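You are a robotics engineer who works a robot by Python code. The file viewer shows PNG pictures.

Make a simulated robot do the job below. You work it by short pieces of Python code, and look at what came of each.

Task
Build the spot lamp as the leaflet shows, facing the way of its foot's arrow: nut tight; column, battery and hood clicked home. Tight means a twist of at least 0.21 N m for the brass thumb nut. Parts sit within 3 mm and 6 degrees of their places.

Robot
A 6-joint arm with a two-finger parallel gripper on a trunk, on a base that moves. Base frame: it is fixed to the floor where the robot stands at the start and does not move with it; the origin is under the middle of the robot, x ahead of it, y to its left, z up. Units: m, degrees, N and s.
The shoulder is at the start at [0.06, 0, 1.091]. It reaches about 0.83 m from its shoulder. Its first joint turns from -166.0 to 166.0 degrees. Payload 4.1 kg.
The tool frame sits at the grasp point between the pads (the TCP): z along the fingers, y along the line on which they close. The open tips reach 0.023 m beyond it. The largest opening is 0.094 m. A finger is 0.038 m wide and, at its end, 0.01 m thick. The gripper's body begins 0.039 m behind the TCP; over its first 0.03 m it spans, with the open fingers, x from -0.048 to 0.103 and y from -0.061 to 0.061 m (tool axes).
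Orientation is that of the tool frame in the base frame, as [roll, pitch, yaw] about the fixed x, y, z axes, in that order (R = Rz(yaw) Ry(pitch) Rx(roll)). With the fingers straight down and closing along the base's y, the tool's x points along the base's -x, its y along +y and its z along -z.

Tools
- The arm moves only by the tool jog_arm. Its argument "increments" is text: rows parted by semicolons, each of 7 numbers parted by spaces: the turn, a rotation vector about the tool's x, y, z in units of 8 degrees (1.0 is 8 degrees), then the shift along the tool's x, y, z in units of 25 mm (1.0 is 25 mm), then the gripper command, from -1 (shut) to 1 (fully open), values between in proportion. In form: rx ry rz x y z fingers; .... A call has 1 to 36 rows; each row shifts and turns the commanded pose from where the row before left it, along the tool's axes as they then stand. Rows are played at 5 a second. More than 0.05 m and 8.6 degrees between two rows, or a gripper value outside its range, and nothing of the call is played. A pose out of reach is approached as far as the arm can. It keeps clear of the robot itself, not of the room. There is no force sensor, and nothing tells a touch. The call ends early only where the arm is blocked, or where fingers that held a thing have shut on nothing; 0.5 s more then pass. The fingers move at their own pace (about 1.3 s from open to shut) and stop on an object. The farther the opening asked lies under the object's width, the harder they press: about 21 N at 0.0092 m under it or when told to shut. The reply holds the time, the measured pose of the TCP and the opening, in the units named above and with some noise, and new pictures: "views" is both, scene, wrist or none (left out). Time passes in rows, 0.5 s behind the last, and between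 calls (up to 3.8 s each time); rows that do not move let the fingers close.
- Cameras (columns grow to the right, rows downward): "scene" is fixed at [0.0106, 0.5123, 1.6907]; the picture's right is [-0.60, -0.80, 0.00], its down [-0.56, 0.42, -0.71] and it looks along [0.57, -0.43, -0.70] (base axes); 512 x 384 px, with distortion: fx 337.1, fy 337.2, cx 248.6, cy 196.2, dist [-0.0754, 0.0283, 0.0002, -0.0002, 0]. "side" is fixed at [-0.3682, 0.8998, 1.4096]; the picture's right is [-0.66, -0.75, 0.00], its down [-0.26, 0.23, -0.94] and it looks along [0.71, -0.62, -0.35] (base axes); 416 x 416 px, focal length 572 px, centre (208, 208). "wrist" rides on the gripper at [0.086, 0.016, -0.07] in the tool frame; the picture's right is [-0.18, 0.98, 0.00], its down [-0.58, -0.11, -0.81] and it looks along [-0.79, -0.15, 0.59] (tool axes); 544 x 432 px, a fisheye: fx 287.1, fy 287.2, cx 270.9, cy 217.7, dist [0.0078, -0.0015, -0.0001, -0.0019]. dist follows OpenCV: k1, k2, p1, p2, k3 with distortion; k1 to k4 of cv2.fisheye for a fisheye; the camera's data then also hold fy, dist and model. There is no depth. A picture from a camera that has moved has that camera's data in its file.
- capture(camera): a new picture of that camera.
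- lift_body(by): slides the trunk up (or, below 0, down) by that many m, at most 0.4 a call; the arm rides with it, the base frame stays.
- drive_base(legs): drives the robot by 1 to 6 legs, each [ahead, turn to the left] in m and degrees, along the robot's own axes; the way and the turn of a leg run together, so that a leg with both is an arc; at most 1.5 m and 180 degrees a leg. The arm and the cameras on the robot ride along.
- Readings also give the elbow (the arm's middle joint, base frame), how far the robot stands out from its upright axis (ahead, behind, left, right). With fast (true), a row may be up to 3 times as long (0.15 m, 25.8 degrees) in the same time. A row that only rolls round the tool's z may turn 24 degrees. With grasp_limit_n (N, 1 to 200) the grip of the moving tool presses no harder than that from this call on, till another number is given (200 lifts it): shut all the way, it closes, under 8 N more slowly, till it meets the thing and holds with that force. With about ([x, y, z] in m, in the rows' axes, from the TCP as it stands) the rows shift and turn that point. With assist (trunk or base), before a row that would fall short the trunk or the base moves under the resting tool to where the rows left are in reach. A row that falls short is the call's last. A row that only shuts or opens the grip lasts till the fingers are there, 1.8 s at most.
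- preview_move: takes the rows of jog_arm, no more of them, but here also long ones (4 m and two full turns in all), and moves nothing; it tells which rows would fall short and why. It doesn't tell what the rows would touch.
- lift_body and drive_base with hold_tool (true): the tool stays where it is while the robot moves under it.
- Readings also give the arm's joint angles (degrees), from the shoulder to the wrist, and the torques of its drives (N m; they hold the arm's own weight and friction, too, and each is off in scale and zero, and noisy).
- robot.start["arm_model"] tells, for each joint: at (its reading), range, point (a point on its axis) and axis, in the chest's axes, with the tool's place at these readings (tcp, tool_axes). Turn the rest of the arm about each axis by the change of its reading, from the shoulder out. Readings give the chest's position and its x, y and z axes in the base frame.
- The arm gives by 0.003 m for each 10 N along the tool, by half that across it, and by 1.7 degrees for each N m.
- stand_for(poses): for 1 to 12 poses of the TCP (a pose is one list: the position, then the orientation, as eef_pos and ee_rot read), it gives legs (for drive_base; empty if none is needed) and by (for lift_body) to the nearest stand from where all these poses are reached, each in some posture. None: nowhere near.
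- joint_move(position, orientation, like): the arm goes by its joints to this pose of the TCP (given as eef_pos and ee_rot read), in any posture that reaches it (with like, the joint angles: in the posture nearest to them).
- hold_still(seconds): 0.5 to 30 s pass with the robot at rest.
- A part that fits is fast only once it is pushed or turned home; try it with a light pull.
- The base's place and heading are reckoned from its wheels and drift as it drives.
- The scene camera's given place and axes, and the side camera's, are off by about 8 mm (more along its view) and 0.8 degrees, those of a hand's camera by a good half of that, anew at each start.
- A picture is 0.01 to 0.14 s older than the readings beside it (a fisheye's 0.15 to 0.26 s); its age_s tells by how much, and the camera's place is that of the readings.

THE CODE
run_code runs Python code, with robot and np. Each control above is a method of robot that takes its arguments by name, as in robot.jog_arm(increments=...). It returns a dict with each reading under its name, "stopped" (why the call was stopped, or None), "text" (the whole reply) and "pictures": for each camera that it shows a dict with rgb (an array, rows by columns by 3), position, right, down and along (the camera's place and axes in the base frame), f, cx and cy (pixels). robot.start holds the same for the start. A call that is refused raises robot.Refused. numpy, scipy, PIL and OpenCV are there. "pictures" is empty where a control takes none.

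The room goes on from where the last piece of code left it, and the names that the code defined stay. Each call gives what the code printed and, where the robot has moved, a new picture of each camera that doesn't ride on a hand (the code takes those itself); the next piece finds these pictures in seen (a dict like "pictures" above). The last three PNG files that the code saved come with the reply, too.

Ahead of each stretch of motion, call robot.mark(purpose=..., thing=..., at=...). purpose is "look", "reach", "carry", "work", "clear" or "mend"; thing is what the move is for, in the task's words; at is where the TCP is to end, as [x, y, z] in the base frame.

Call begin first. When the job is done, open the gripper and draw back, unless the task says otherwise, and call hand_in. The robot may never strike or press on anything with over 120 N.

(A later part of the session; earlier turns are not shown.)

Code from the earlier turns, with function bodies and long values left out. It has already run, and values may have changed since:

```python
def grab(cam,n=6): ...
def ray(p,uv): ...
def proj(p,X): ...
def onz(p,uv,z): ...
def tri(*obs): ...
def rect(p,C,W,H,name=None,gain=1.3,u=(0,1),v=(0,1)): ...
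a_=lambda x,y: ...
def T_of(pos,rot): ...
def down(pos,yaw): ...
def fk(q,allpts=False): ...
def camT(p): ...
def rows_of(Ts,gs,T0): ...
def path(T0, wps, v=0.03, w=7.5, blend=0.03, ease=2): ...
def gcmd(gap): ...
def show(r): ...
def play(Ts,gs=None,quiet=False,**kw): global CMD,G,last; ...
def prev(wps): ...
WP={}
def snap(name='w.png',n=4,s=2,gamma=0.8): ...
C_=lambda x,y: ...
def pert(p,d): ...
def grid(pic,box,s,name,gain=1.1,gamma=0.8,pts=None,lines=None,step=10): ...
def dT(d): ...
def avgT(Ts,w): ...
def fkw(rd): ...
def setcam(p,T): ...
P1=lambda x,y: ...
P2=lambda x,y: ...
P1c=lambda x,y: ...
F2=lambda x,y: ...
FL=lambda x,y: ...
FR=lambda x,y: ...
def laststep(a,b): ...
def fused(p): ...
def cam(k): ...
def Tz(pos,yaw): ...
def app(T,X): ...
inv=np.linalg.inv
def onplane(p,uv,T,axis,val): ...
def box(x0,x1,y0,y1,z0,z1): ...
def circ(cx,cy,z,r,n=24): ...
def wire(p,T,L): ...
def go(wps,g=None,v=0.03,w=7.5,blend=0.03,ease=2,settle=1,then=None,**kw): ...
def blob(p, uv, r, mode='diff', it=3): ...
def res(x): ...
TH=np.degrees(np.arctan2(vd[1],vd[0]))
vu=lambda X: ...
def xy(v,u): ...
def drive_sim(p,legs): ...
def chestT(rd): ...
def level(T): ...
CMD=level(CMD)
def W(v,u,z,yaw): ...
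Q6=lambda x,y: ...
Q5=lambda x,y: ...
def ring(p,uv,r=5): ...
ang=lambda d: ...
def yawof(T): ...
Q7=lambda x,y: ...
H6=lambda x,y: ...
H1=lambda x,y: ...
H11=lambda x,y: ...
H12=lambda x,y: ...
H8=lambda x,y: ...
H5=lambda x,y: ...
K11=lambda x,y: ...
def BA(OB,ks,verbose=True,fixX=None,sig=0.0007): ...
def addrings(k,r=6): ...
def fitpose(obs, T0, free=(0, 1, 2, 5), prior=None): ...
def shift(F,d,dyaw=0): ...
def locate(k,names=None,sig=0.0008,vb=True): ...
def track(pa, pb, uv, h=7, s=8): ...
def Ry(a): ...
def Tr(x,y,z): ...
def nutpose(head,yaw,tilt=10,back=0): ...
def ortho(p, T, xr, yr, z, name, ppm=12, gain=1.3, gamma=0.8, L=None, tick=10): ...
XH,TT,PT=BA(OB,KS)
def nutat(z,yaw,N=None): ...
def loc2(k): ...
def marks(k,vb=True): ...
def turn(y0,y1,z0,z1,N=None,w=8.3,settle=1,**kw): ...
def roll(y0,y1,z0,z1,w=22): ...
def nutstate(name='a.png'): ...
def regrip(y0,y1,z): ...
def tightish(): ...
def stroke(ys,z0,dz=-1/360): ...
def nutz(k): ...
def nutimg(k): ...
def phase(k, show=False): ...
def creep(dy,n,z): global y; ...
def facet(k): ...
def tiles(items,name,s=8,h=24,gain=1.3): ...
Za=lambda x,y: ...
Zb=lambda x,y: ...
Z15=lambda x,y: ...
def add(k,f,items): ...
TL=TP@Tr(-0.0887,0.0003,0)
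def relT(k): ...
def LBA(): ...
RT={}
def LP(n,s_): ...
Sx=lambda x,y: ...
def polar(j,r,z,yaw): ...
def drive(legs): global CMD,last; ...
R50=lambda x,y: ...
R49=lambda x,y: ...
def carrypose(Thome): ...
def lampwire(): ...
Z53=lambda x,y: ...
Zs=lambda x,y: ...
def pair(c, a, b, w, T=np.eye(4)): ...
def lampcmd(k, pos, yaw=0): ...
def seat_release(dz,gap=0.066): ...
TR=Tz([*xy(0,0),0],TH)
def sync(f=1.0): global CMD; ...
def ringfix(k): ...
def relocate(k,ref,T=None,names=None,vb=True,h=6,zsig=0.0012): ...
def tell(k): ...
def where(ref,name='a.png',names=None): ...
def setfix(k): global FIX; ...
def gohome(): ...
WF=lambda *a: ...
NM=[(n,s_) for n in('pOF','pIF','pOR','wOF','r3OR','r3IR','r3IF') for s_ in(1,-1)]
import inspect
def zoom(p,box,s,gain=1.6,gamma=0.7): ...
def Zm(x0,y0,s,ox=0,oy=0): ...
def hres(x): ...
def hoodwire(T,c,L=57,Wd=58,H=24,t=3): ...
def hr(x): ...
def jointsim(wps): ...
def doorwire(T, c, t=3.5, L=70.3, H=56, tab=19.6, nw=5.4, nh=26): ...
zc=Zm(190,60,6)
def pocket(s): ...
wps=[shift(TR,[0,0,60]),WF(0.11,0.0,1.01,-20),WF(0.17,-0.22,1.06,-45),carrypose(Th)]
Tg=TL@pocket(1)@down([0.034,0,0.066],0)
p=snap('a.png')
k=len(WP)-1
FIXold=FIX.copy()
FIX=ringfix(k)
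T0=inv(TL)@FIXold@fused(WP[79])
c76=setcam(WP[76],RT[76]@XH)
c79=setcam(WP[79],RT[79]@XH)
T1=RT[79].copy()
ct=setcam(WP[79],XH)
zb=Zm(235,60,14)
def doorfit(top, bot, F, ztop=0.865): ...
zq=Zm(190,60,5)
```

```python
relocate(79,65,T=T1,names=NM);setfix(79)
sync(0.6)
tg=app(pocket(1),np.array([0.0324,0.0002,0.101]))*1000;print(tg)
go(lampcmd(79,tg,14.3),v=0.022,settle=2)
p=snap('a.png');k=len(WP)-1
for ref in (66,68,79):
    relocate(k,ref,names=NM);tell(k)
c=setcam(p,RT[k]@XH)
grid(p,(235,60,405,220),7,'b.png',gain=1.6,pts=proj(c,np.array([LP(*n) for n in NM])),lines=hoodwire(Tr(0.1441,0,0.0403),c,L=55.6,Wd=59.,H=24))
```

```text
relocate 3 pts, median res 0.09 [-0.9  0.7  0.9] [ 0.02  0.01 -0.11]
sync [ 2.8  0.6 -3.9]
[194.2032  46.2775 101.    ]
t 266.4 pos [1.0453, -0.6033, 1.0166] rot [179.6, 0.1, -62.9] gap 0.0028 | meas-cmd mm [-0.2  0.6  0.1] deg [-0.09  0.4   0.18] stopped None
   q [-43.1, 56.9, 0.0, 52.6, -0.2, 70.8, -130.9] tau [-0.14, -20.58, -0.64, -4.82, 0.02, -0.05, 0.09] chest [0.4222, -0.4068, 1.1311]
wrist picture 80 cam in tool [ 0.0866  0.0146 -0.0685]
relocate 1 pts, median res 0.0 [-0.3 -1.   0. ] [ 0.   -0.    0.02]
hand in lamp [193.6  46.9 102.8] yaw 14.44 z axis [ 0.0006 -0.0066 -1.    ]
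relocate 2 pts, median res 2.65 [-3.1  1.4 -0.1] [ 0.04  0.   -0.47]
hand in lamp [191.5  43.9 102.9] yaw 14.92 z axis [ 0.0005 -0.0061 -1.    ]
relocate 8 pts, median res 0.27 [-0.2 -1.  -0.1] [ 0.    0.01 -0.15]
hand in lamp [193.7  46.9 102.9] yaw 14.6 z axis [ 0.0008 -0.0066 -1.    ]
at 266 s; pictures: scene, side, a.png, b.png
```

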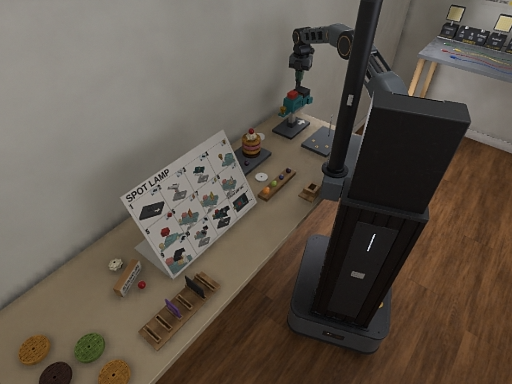

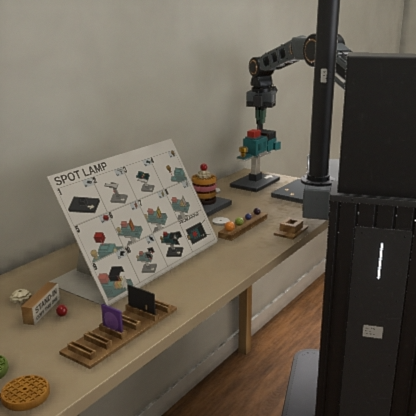

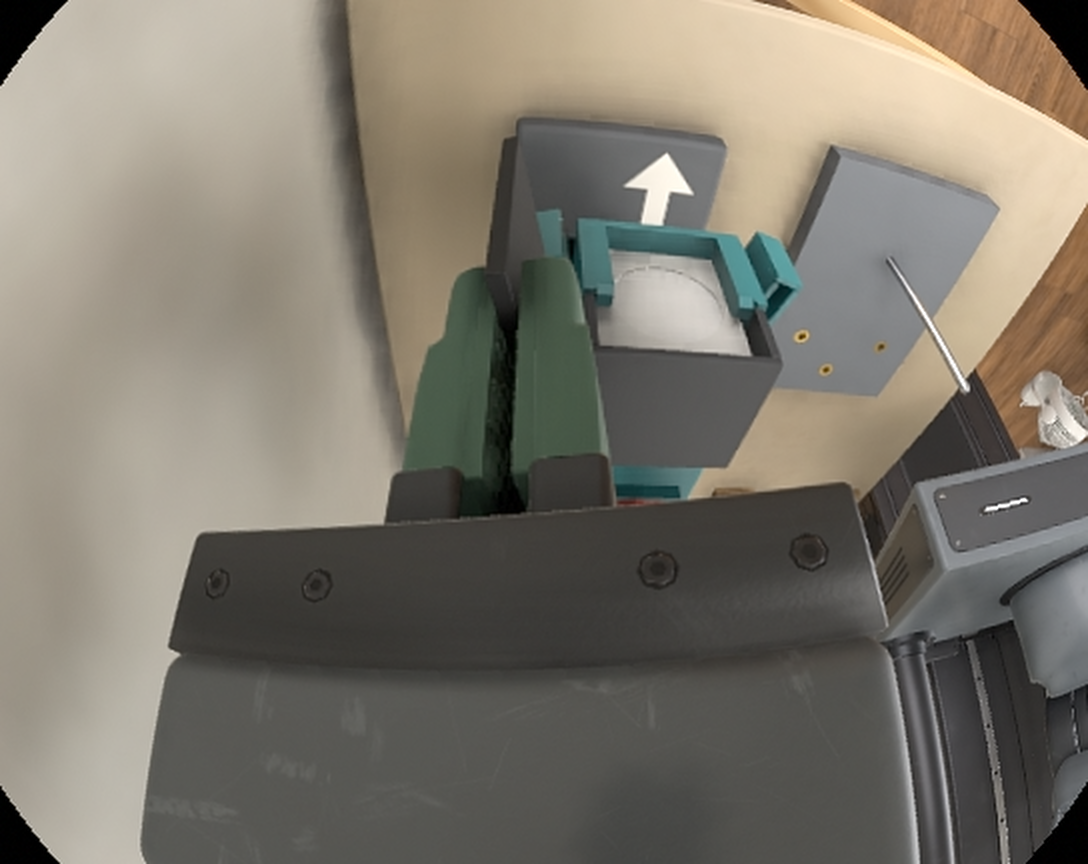

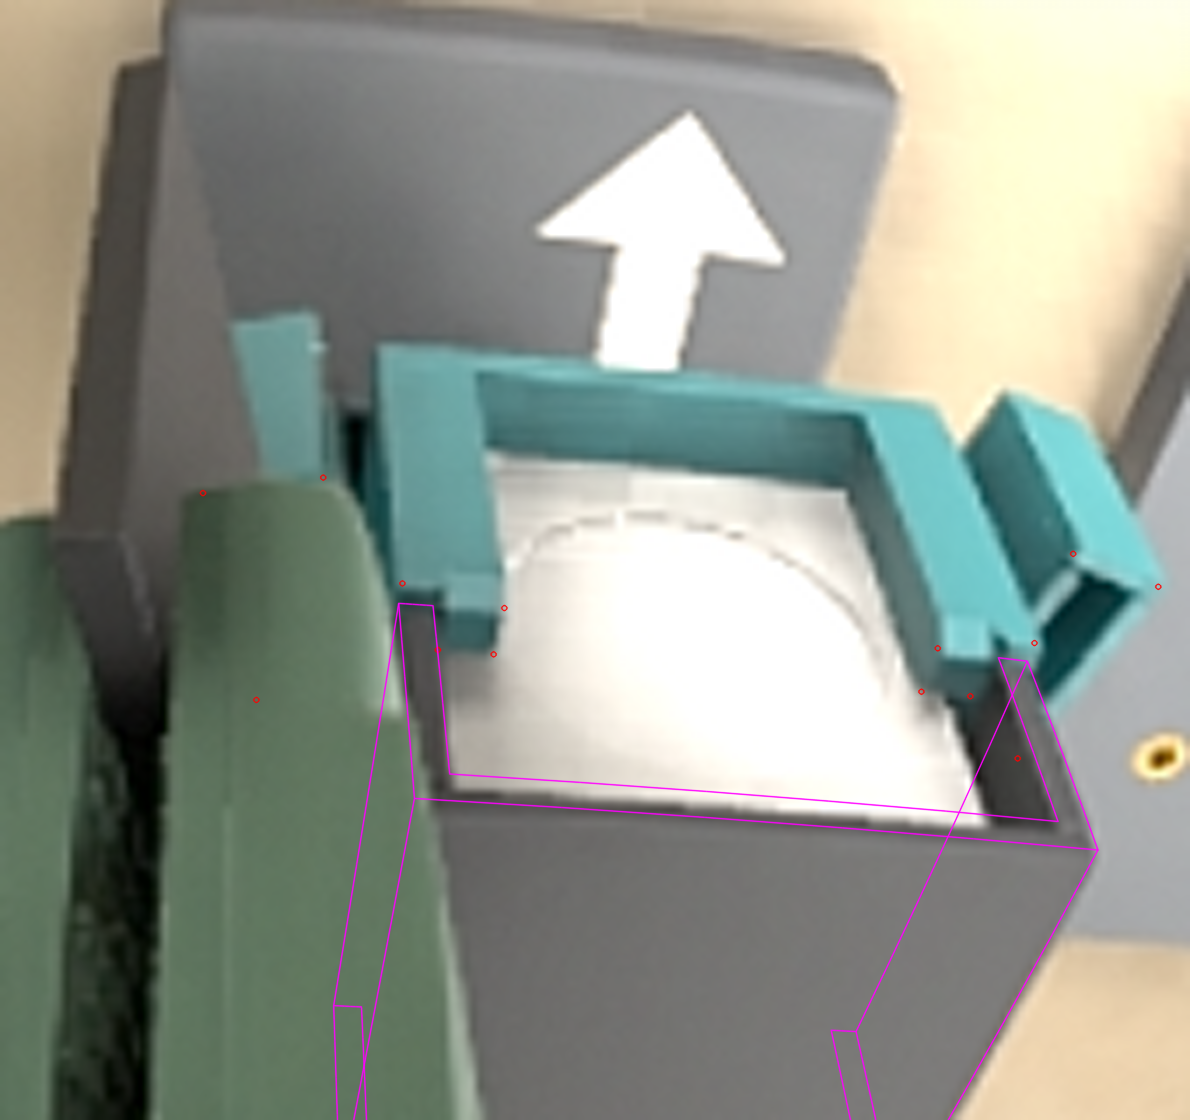

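```python
tg[2]=83
go(lampcmd(80,tg+[-0.2,0.1,0],14.5),v=0.009,settle=1)
k=where(80,names=NM)
p=WP[k];c=setcam(p,RT[k]@XH)
grid(p,(235,60,405,220),7,'b.png',gain=1.6,pts=np.r_[proj(c,np.array([LP(*n) for n in NM])),[zb(104,1078),zb(240,1070),zb(235,128),zb(338,113)]])
```

```text
t 267.8 pos [1.0451, -0.6025, 0.9955] rot [179.9, -0.1, -63.4] gap 0.0028 | meas-cmd mm [ 0.1  1.8 -1.1] deg [-0.13  0.04 -0.22] stopped None
   q [-42.9, 57.8, 0.0, 54.4, -0.1, 67.8, -130.6] tau [0.17, -19.13, -0.41, -4.25, -0.03, 0.7, 0.02] chest [0.4225, -0.4069, 1.1311]
wrist picture 81 cam in tool [ 0.0861  0.0154 -0.0691]
relocate 9 pts, median res 0.14 [ 0.3 -0.5 -1.1] [-0.01  0.02 -0.18]
hand in lamp [194.5  45.6  83.5] yaw 14.11 z axis [ 0.0019 -0.0012 -1.    ]
at 268 s; pictures: scene, side, a.png, b.png
```

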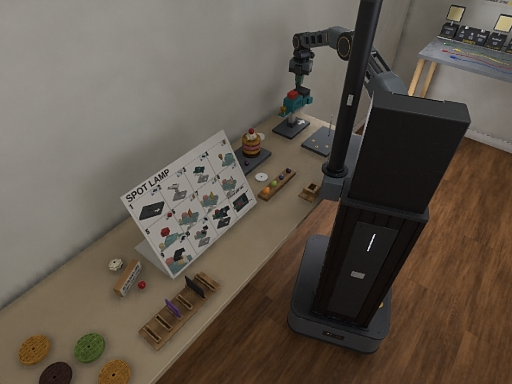

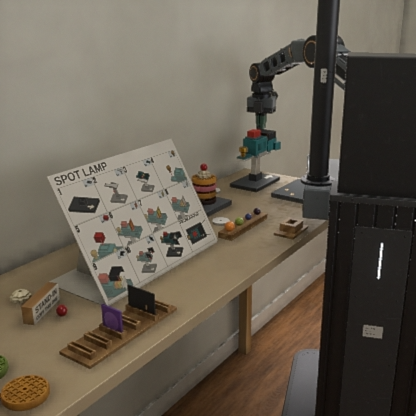

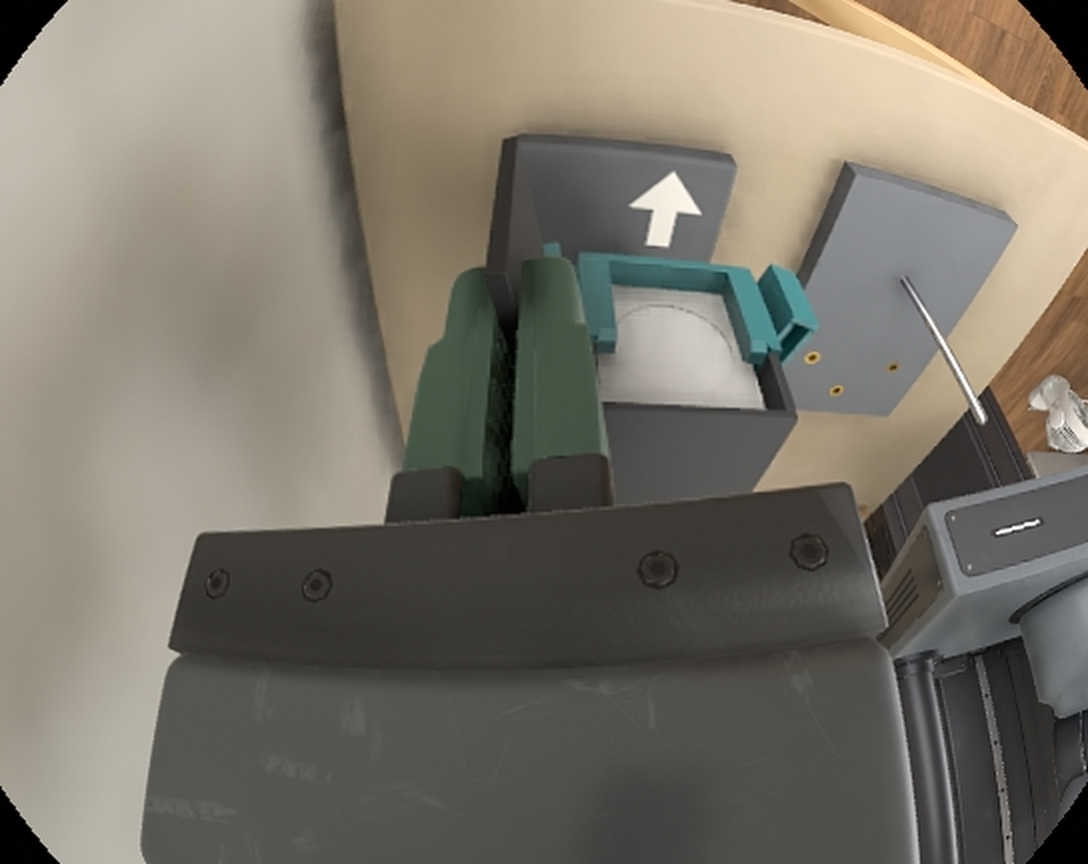

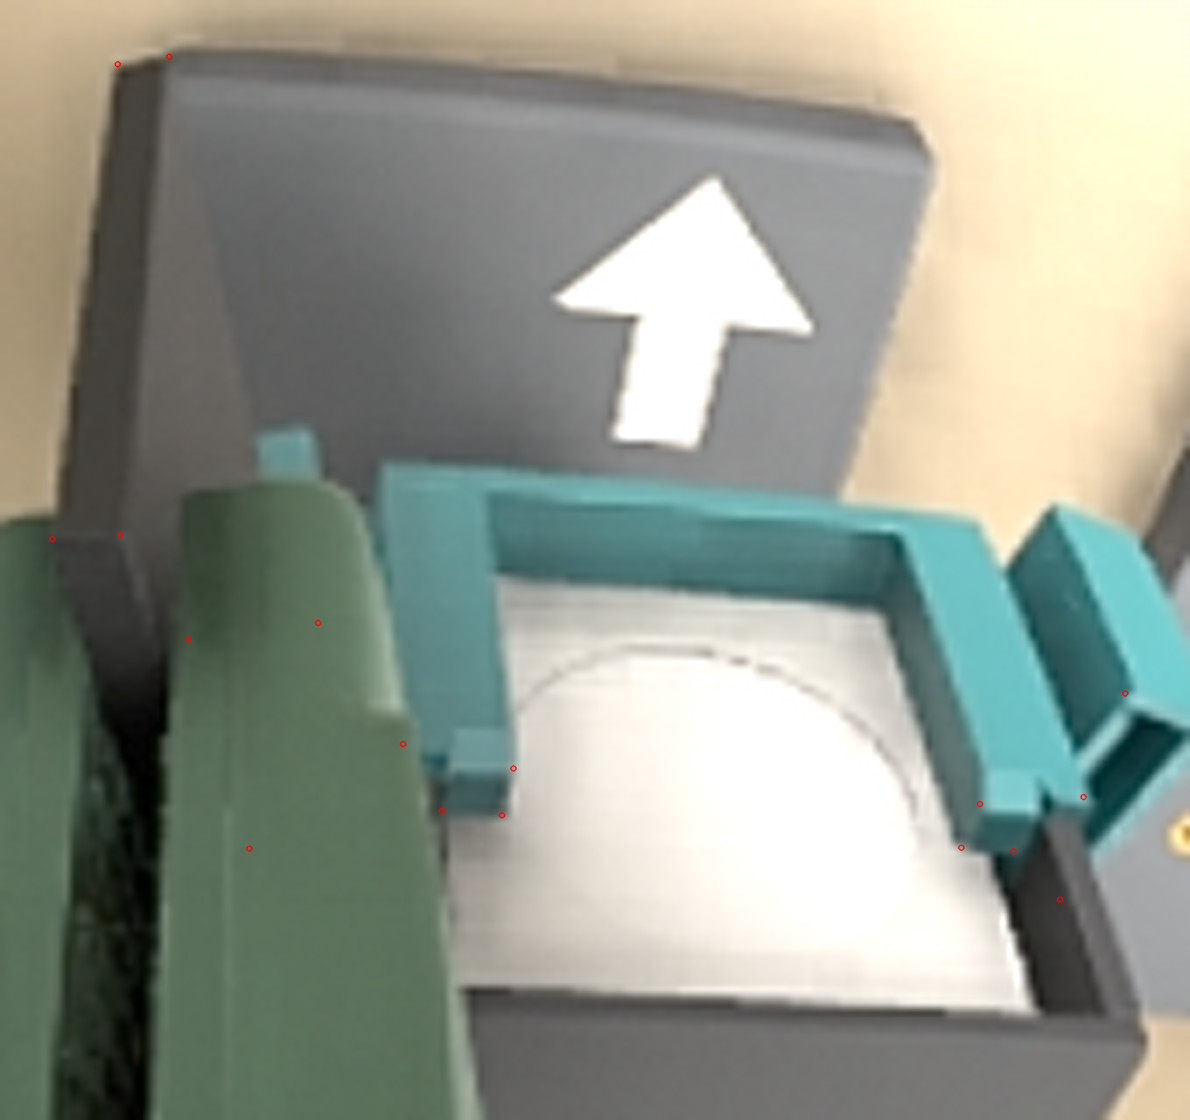

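```python
go([shift(TL@pocket(1),[0,0.7,-4]),shift(TL@pocket(1),[0,0.9,-18])],v=0.008,blend=0.004,settle=1)
k=where(81,names=NM)
p=WP[k];c=setcam(p,RT[k]@XH)
grid(p,(235,60,425,240),6,'b.png',gain=1.6,pts=np.r_[proj(c,np.array([LP(*n) for n in NM])),[zb(104,1078),zb(240,1070),zb(235,128),zb(338,113)]])
sd=grab('side',8);grid(sd,(225,100,295,175),14,'c.png',gain=1.7)
```

```text
t 269.0 pos [1.0456, -0.6041, 0.9814] rot [179.9, 0.2, -63.5] gap 0.0028 | meas-cmd mm [-0.2 -0.2  2.8] deg [ 0.13  0.18 -0.32] stopped None
   q [-42.9, 59.3, 0.0, 54.1, 0.1, 66.8, -130.7] tau [-0.51, -13.0, -0.33, -2.13, 0.11, 0.5, 0.01] chest [0.4208, -0.4047, 1.1312]
wrist picture 82 cam in tool [ 0.087   0.0154 -0.0722]
relocate 13 pts, median res 0.37 [ 0.1 -0.3  0.1] [ 0.1   0.02 -0.36]
hand in lamp [194.1  45.5  69.2] yaw 14.25 z axis [-0.0031 -0.0006 -1.    ]
at 269 s; pictures: scene, side, a.png, b.png, c.png
```

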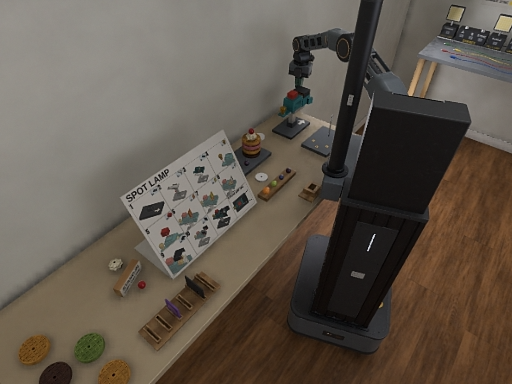

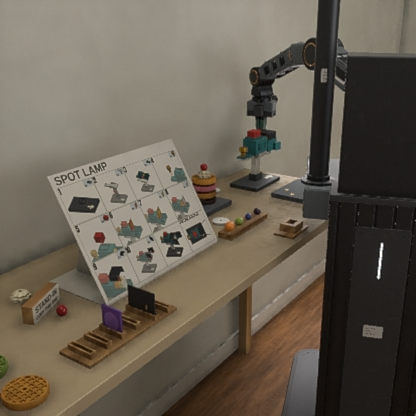

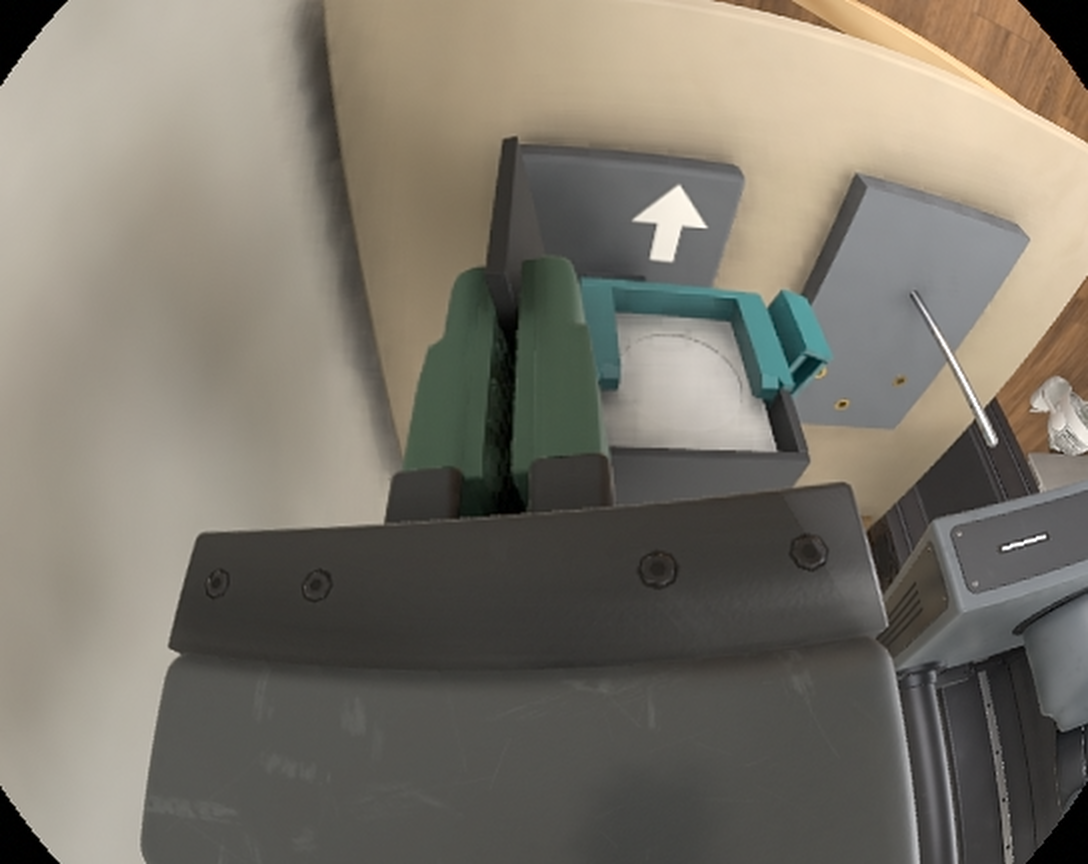

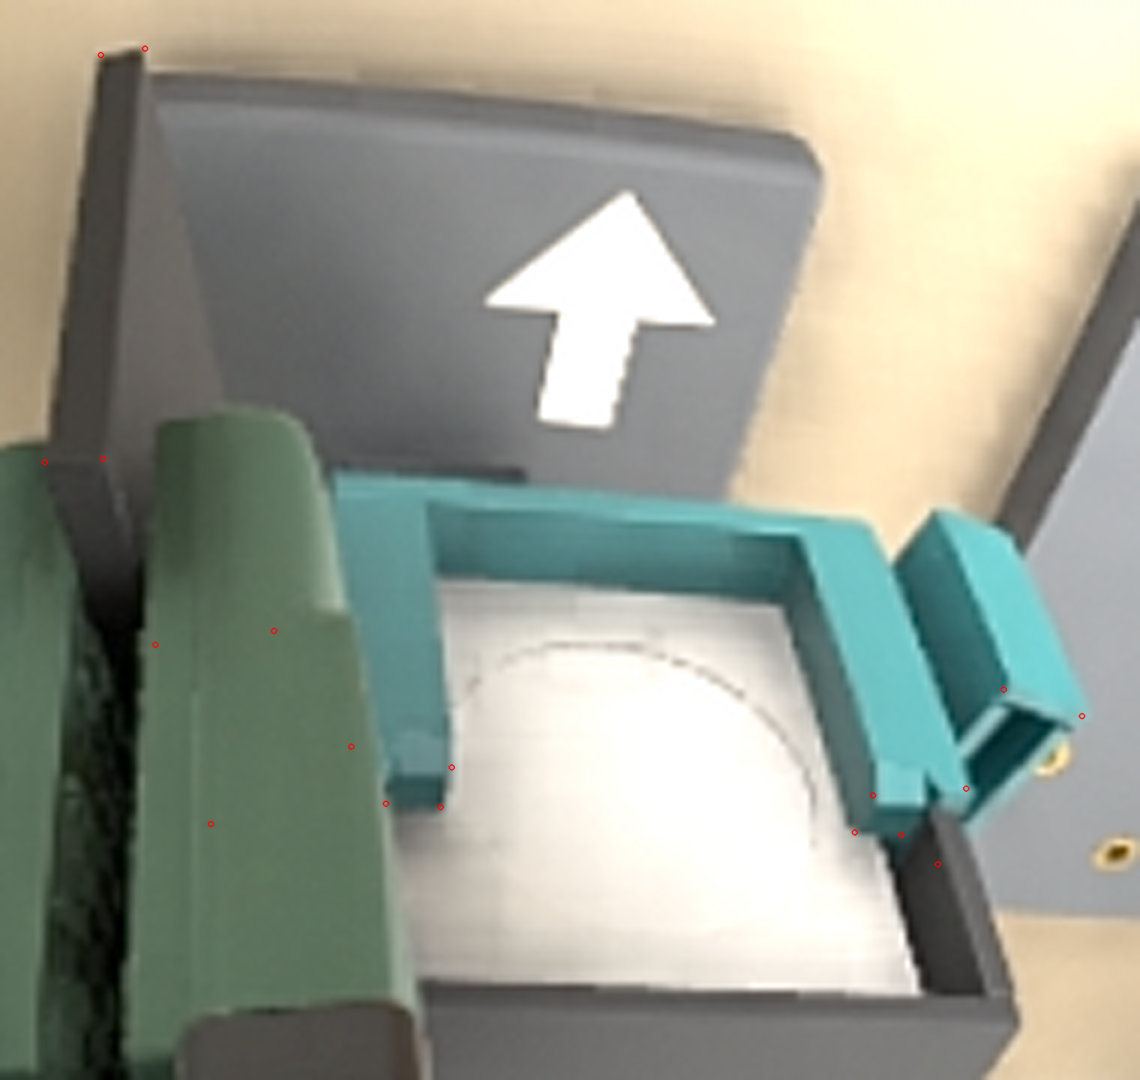

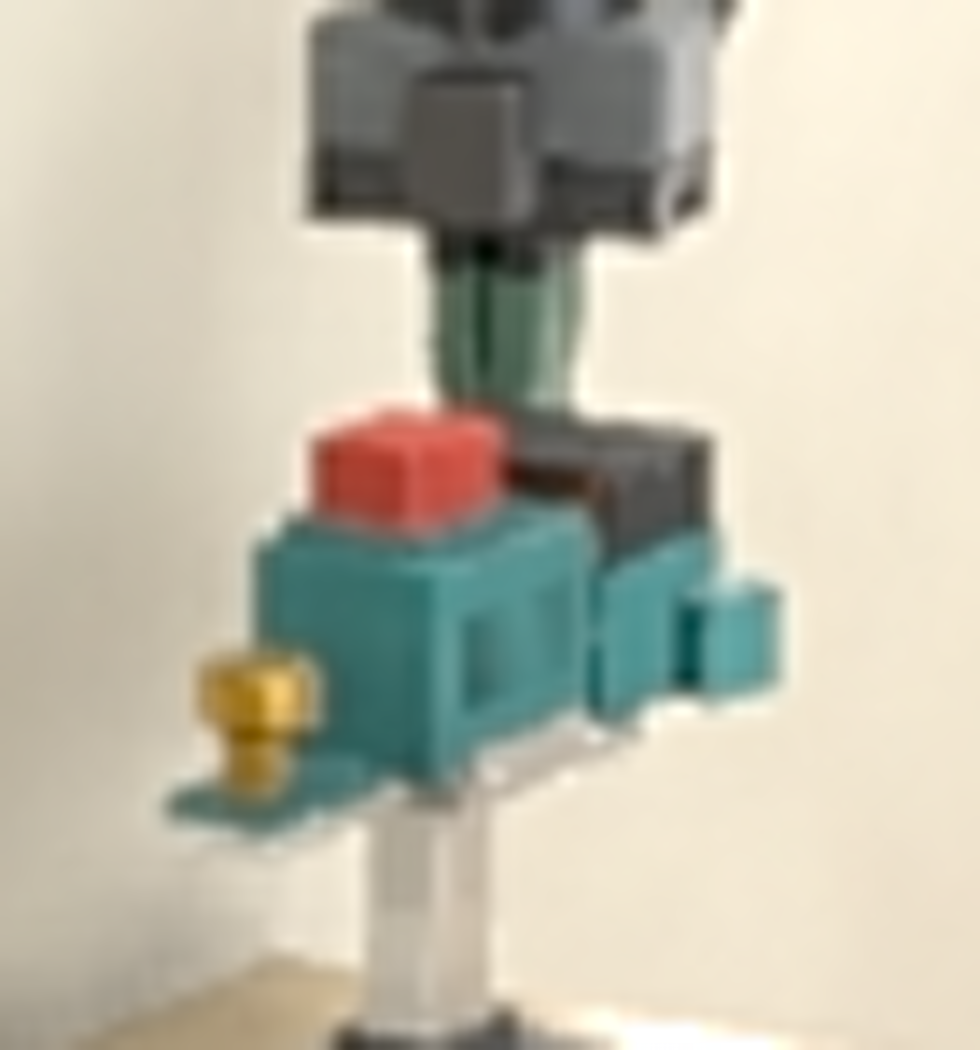

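```python
Tm=shift(TL,[0,0,2.5]);T=shift(TL,[2,0,64]);robot.mark(purpose='clear',thing='first barn door',at=T[:3,3].tolist())
play([Tm,Tm],[-1,gcmd(0.026)])
go(T,v=0.025,settle=2)
k=where(80,names=NM);relocate(k,79,names=NM);tell(k);setfix(k)
p=WP[k];c=setcam(p,RT[k]@XH)
grid(p,(225,40,405,220),6,'b.png',gain=1.7,lines=doorwire(pocket(1)@Tr(0,0,0.004),c,t=4,L=70,tab=20,H=56.5))
grid(p,(235,40,325,200),8,'c.png',gain=1.9)
```

```text
t 270.1 pos [1.0451, -0.6025, 0.9777] rot [179.6, 0.0, -63.4] gap 0.0262 | meas-cmd mm [-0.7  1.4 -3.4] deg [-0.18  0.36 -0.22] stopped None
   q [-43.1, 59.3, 0.0, 54.5, -0.3, 66.6, -130.4] tau [-0.17, -20.76, -0.49, -4.98, 0.01, 0.02, 0.07] chest [0.4218, -0.4059, 1.1309]
t 271.7 pos [1.0458, -0.6038, 1.0401] rot [179.6, 0.0, -63.4] gap 0.0262 | meas-cmd mm [-0.5  2.  -2.5] deg [-0.18  0.36 -0.22] stopped None
   q [-43.0, 55.6, 0.0, 50.8, -0.3, 74.0, -130.4] tau [-0.44, -19.77, -0.37, -4.95, 0.04, 0.07, 0.11] chest [0.4217, -0.4059, 1.1309]
wrist picture 83 cam in tool [ 0.0868  0.0154 -0.0696]
relocate 8 pts, median res 0.4 [ 4.6 -2.1 -4.2] [-0.06 -0.06  0.12]
hand in lamp [198.6  48.8 131.1] yaw 13.8 z axis [ 0.0009 -0.0093 -1.    ]
relocate 6 pts, median res 0.19 [-1.5 -1.6  0.3] [ 0.04  0.02 -1.49]
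hand in lamp [192.9  46.8 126.6] yaw 15.42 z axis [ 0.0018 -0.0073 -1.    ]
at 272 s; pictures: scene, side, a.png, b.png, c.png
```

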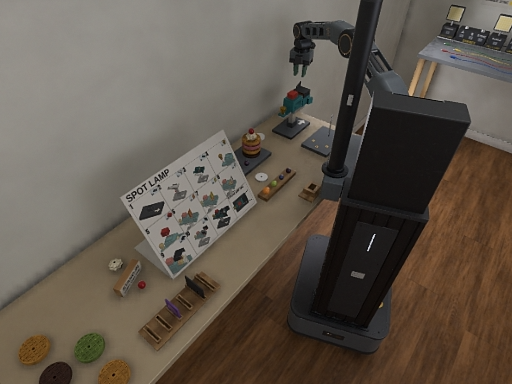

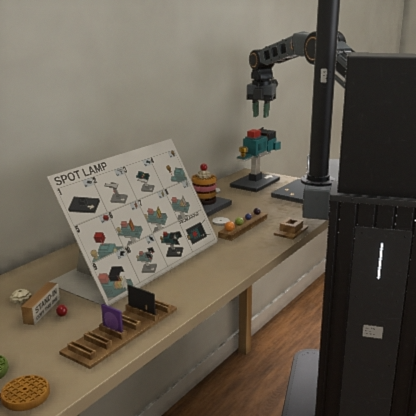

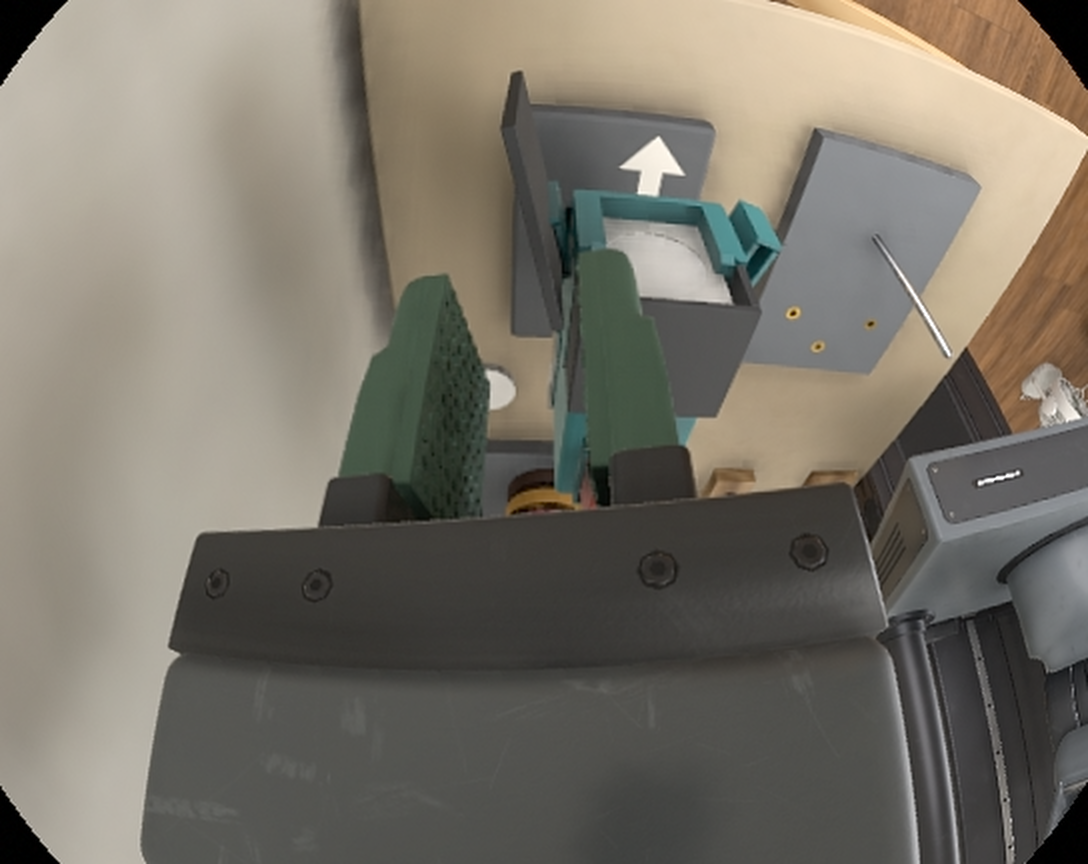

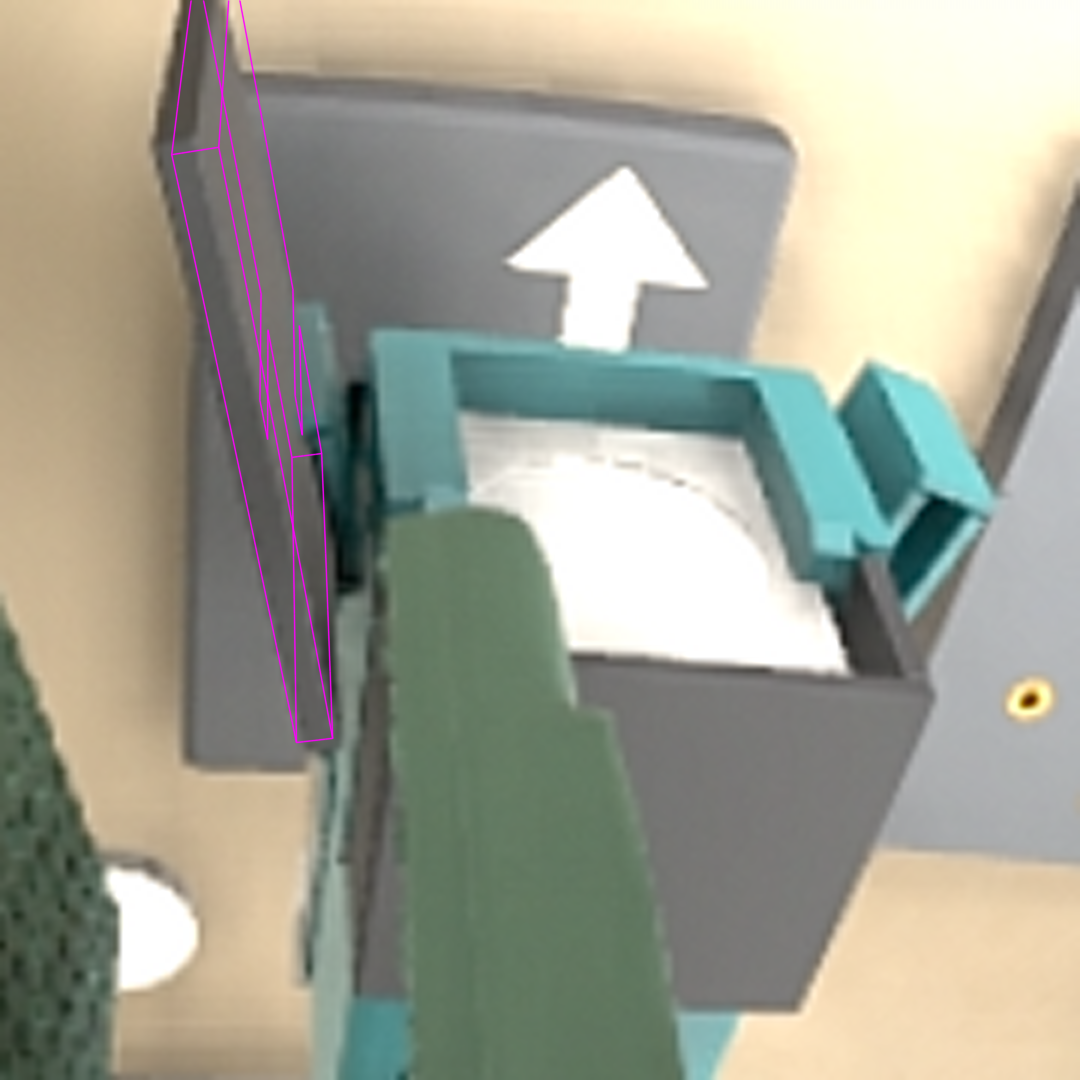

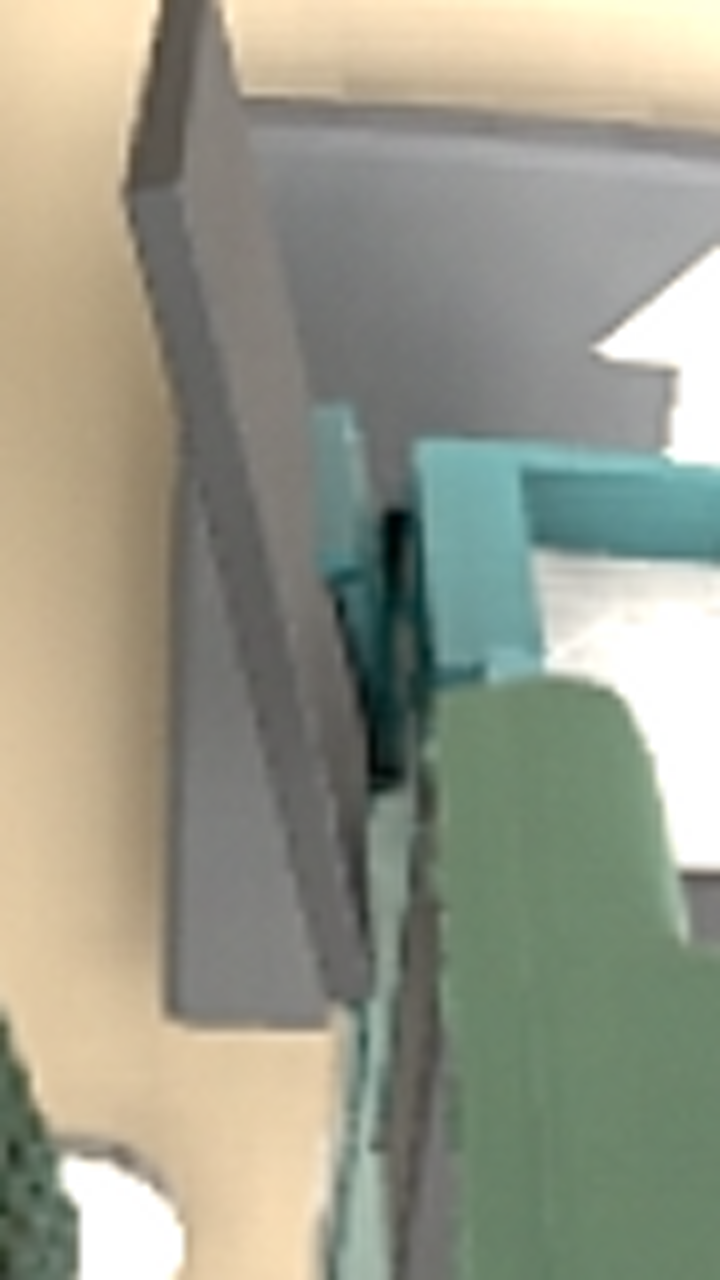

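```python
setfix(80)
VIS=[('pOF',-1),('pIF',-1),('wOF',-1),('r3OR',-1),('r3IR',-1),('r3IF',-1)]
relocate(83,80,names=VIS);tell(83)
T=WF(0.094,0.200,0.872,TH);robot.mark(purpose='reach',thing='second barn door',at=T[:3,3].tolist())
drive([[-0.525,0]])
wps=[WF(0.135,-0.12,1.02,-45),WF(0.11,0.02,0.995,-25),WF(0.094,0.188,0.945,TH-4),WF(0.094,0.200,0.914,TH)]
jointsim(wps+[T]);prev(wps+[T])
```

```text
relocate 6 pts, median res 0.13 [ 0.7 -0.2 -0.2] [-0.   -0.01 -0.29]
hand in lamp [194.9  46.9 127.1] yaw 14.36 z axis [ 0.0016 -0.0082 -1.    ]
t 274.8 pos [0.7577, -0.1602, 1.041] rot [179.5, 0.1, -63.0] gap 0.0262 | meas-cmd mm [ 0.2  2.  -1.3] deg [-0.14  0.49 -0.3 ] stopped None
   q [-43.0, 55.6, 0.0, 50.8, -0.4, 74.0, -130.4] tau [-0.21, -19.96, -0.32, -5.15, 0.08, 0.13, 0.03] chest [0.1312, 0.0325, 1.1308]
base [0.1282, 0.0321, -56.5]
-44 -132 [ 0.21  -0.299  1.041] leaflet margin 0.043
-46 -132 [ 0.198 -0.27   1.037] leaflet margin 0.05
-49 -132 [ 0.18  -0.228  1.032] leaflet margin 0.06
-53 -132 [ 0.162 -0.185  1.027] leaflet margin 0.071
-57 -131 [ 0.144 -0.142  1.023] leaflet margin 0.082
-62 -131 [ 0.131 -0.098  1.016] leaflet margin 0.087
-68 -132 [ 0.123 -0.053  1.008] leaflet margin 0.086
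-74 -133 [ 0.115 -0.008  1.   ] leaflet margin 0.086
-79 -135 [0.109 0.037 0.99 ] leaflet margin 0.085
-85 -138 [0.104 0.082 0.977] leaflet margin 0.082
-90 -142 [0.1   0.126 0.963] leaflet margin 0.083
-95 -146 [0.096 0.17  0.949] leaflet margin 0.074
-98 -150 [0.094 0.196 0.918] leaflet margin 0.056
-99 -151 [0.094 0.2   0.888] leaflet margin 0.04
-99 -151 [0.094 0.2   0.872] leaflet margin 0.032
every row is in reach
at 275 s; pictures: scene, side
```

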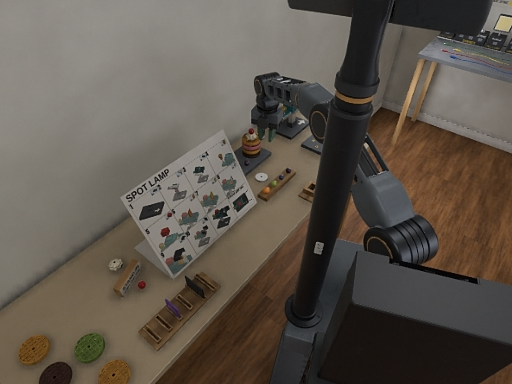

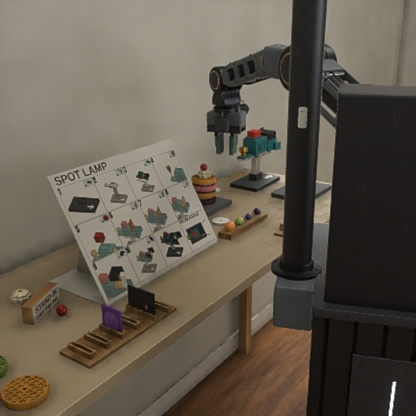

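```python
go(wps,v=0.035,settle=2)
p=snap('a.png');k=len(WP)-1
grid(p,(190,60,370,240),6,'c.png',gain=1.8)
```

```text
t 279.2 pos [0.5325, 0.3172, 0.9125] rot [180.0, 0.4, 12.0] gap 0.0262 | meas-cmd mm [ 2.8  3.6 -1.5] deg [-0.08  0.39 -0.21] stopped None
   q [-98.7, 46.0, 0.0, 93.3, 0.3, 41.0, -150.1] tau [-0.3, -17.1, -0.37, -3.79, 0.06, -0.11, 0.05] chest [0.1311, 0.0326, 1.1308]
wrist picture 84 cam in tool [ 0.087   0.018  -0.0706]
at 279 s; pictures: scene, side, a.png, c.png
```

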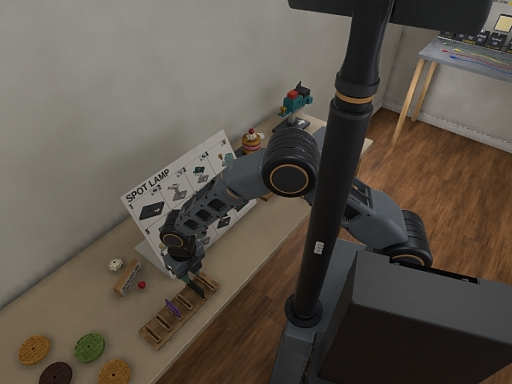

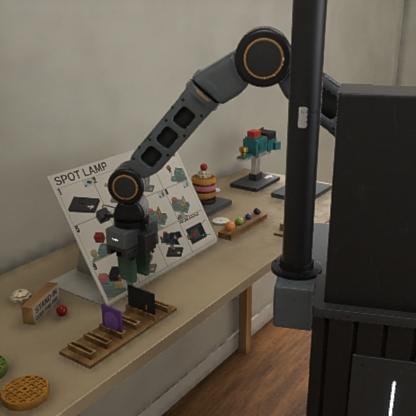

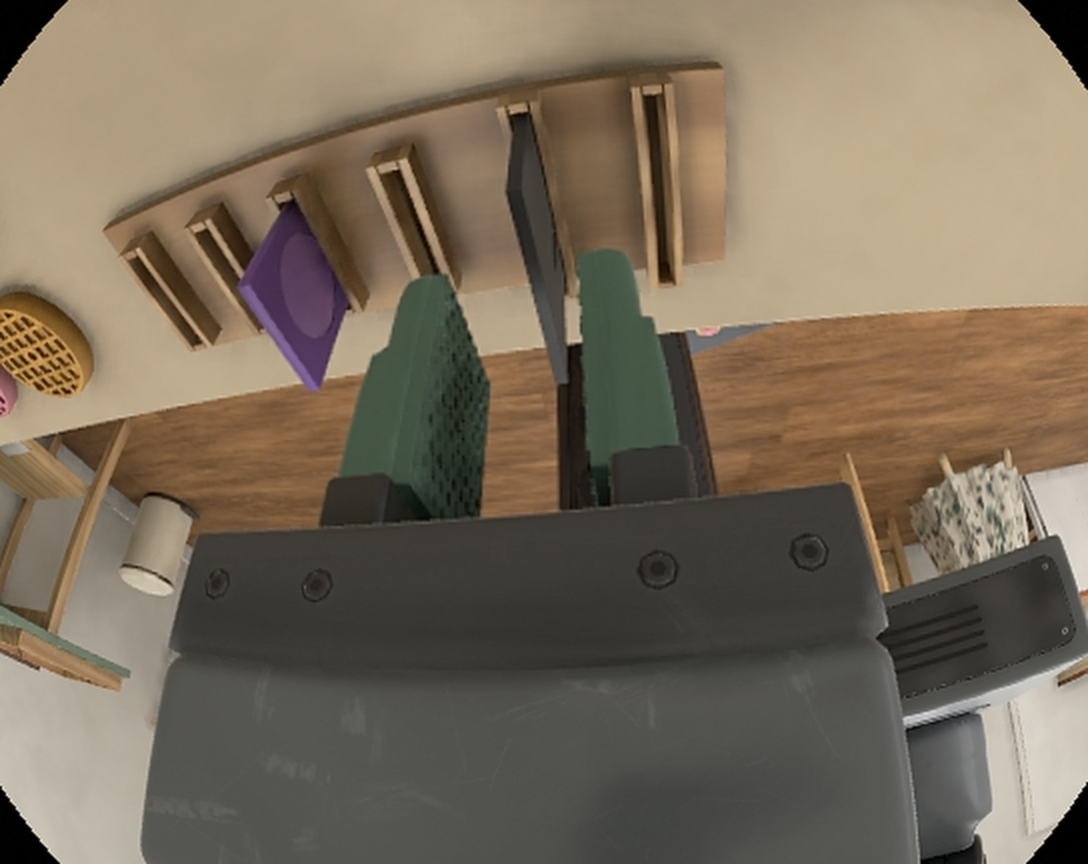

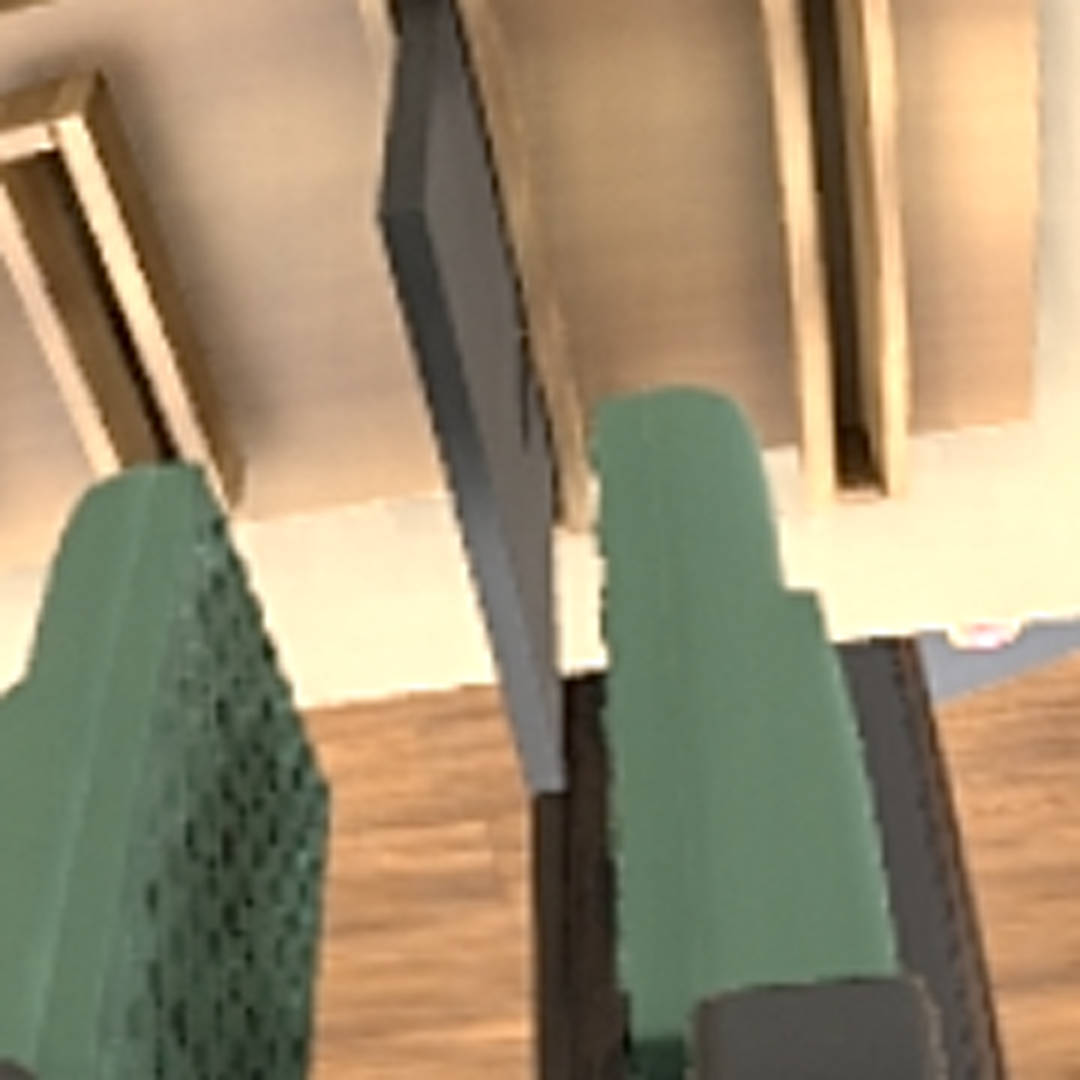

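```python
F=fused(WP[84]);c=setcam(WP[84],F@XH);Fl=level(F)
Q=np.array([app(inv(Fl),onz(c,zc(*uv),0.865))*1000 for uv in [(377,215),(425,210),(531,794),(566,791)]]);print(np.round(Q,1))
fr=Q[:2].mean(0);re=Q[2:].mean(0);a_y=np.degrees(np.arctan2(fr[1]-re[1],fr[0]-re[0]));dx=(fr[0]+re[0])/2+35-26;dy=np.interp(dx,[re[0],fr[0]],[re[1],fr[1]])+0.2;print(dx,dy,a_y)
assert abs(dx)<10 and abs(dy)<6 and abs(a_y)<3
P=app(Fl,np.array([dx,dy,0])/1000)-[0,0.0015,0];P[2]=0.8715
sync(0.0)
Tq=down(P,yawof(Fl)-a_y+0.43);print((Tq[:3,3]-CMD[:3,3])*1000)
```

```text
[[ 20.8  -1.8  47.9]
 [ 20.5   1.9  47.9]
 [-50.1  -1.5  47.9]
 [-50.3   2.3  47.9]]
-5.773636031773844 0.38578731054146553 -0.2568490511144021
sync [ 2.5  2.5 -1.1]
[ -3.0386  -0.5853 -42.5   ]
at 279 s; pictures: none, as the robot has not moved
```

```python
Tq[:2,3]+=[-0.0012,-0.0004]
go(Tq,v=0.02,then=-1)
p=snap('a.png');k=len(WP)-1
grid(p,(235,60,300,145),14,'b.png',gain=2)
```

```text
t 282.4 pos [0.5269, 0.3146, 0.8701] rot [-180.0, 0.4, 12.5] gap 0.0032 | meas-cmd mm [ 1.4  2.  -1.4] deg [-0.09  0.39 -0.18] stopped None
   q [-99.0, 51.1, 0.0, 93.1, 0.3, 36.2, -150.2] tau [-0.52, -16.98, -0.74, -3.6, 0.02, 0.07, 0.09] chest [0.1311, 0.0326, 1.1308]
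wrist picture 85 cam in tool [ 0.088   0.0159 -0.0689]
at 282 s; pictures: scene, side, a.png, b.png
```

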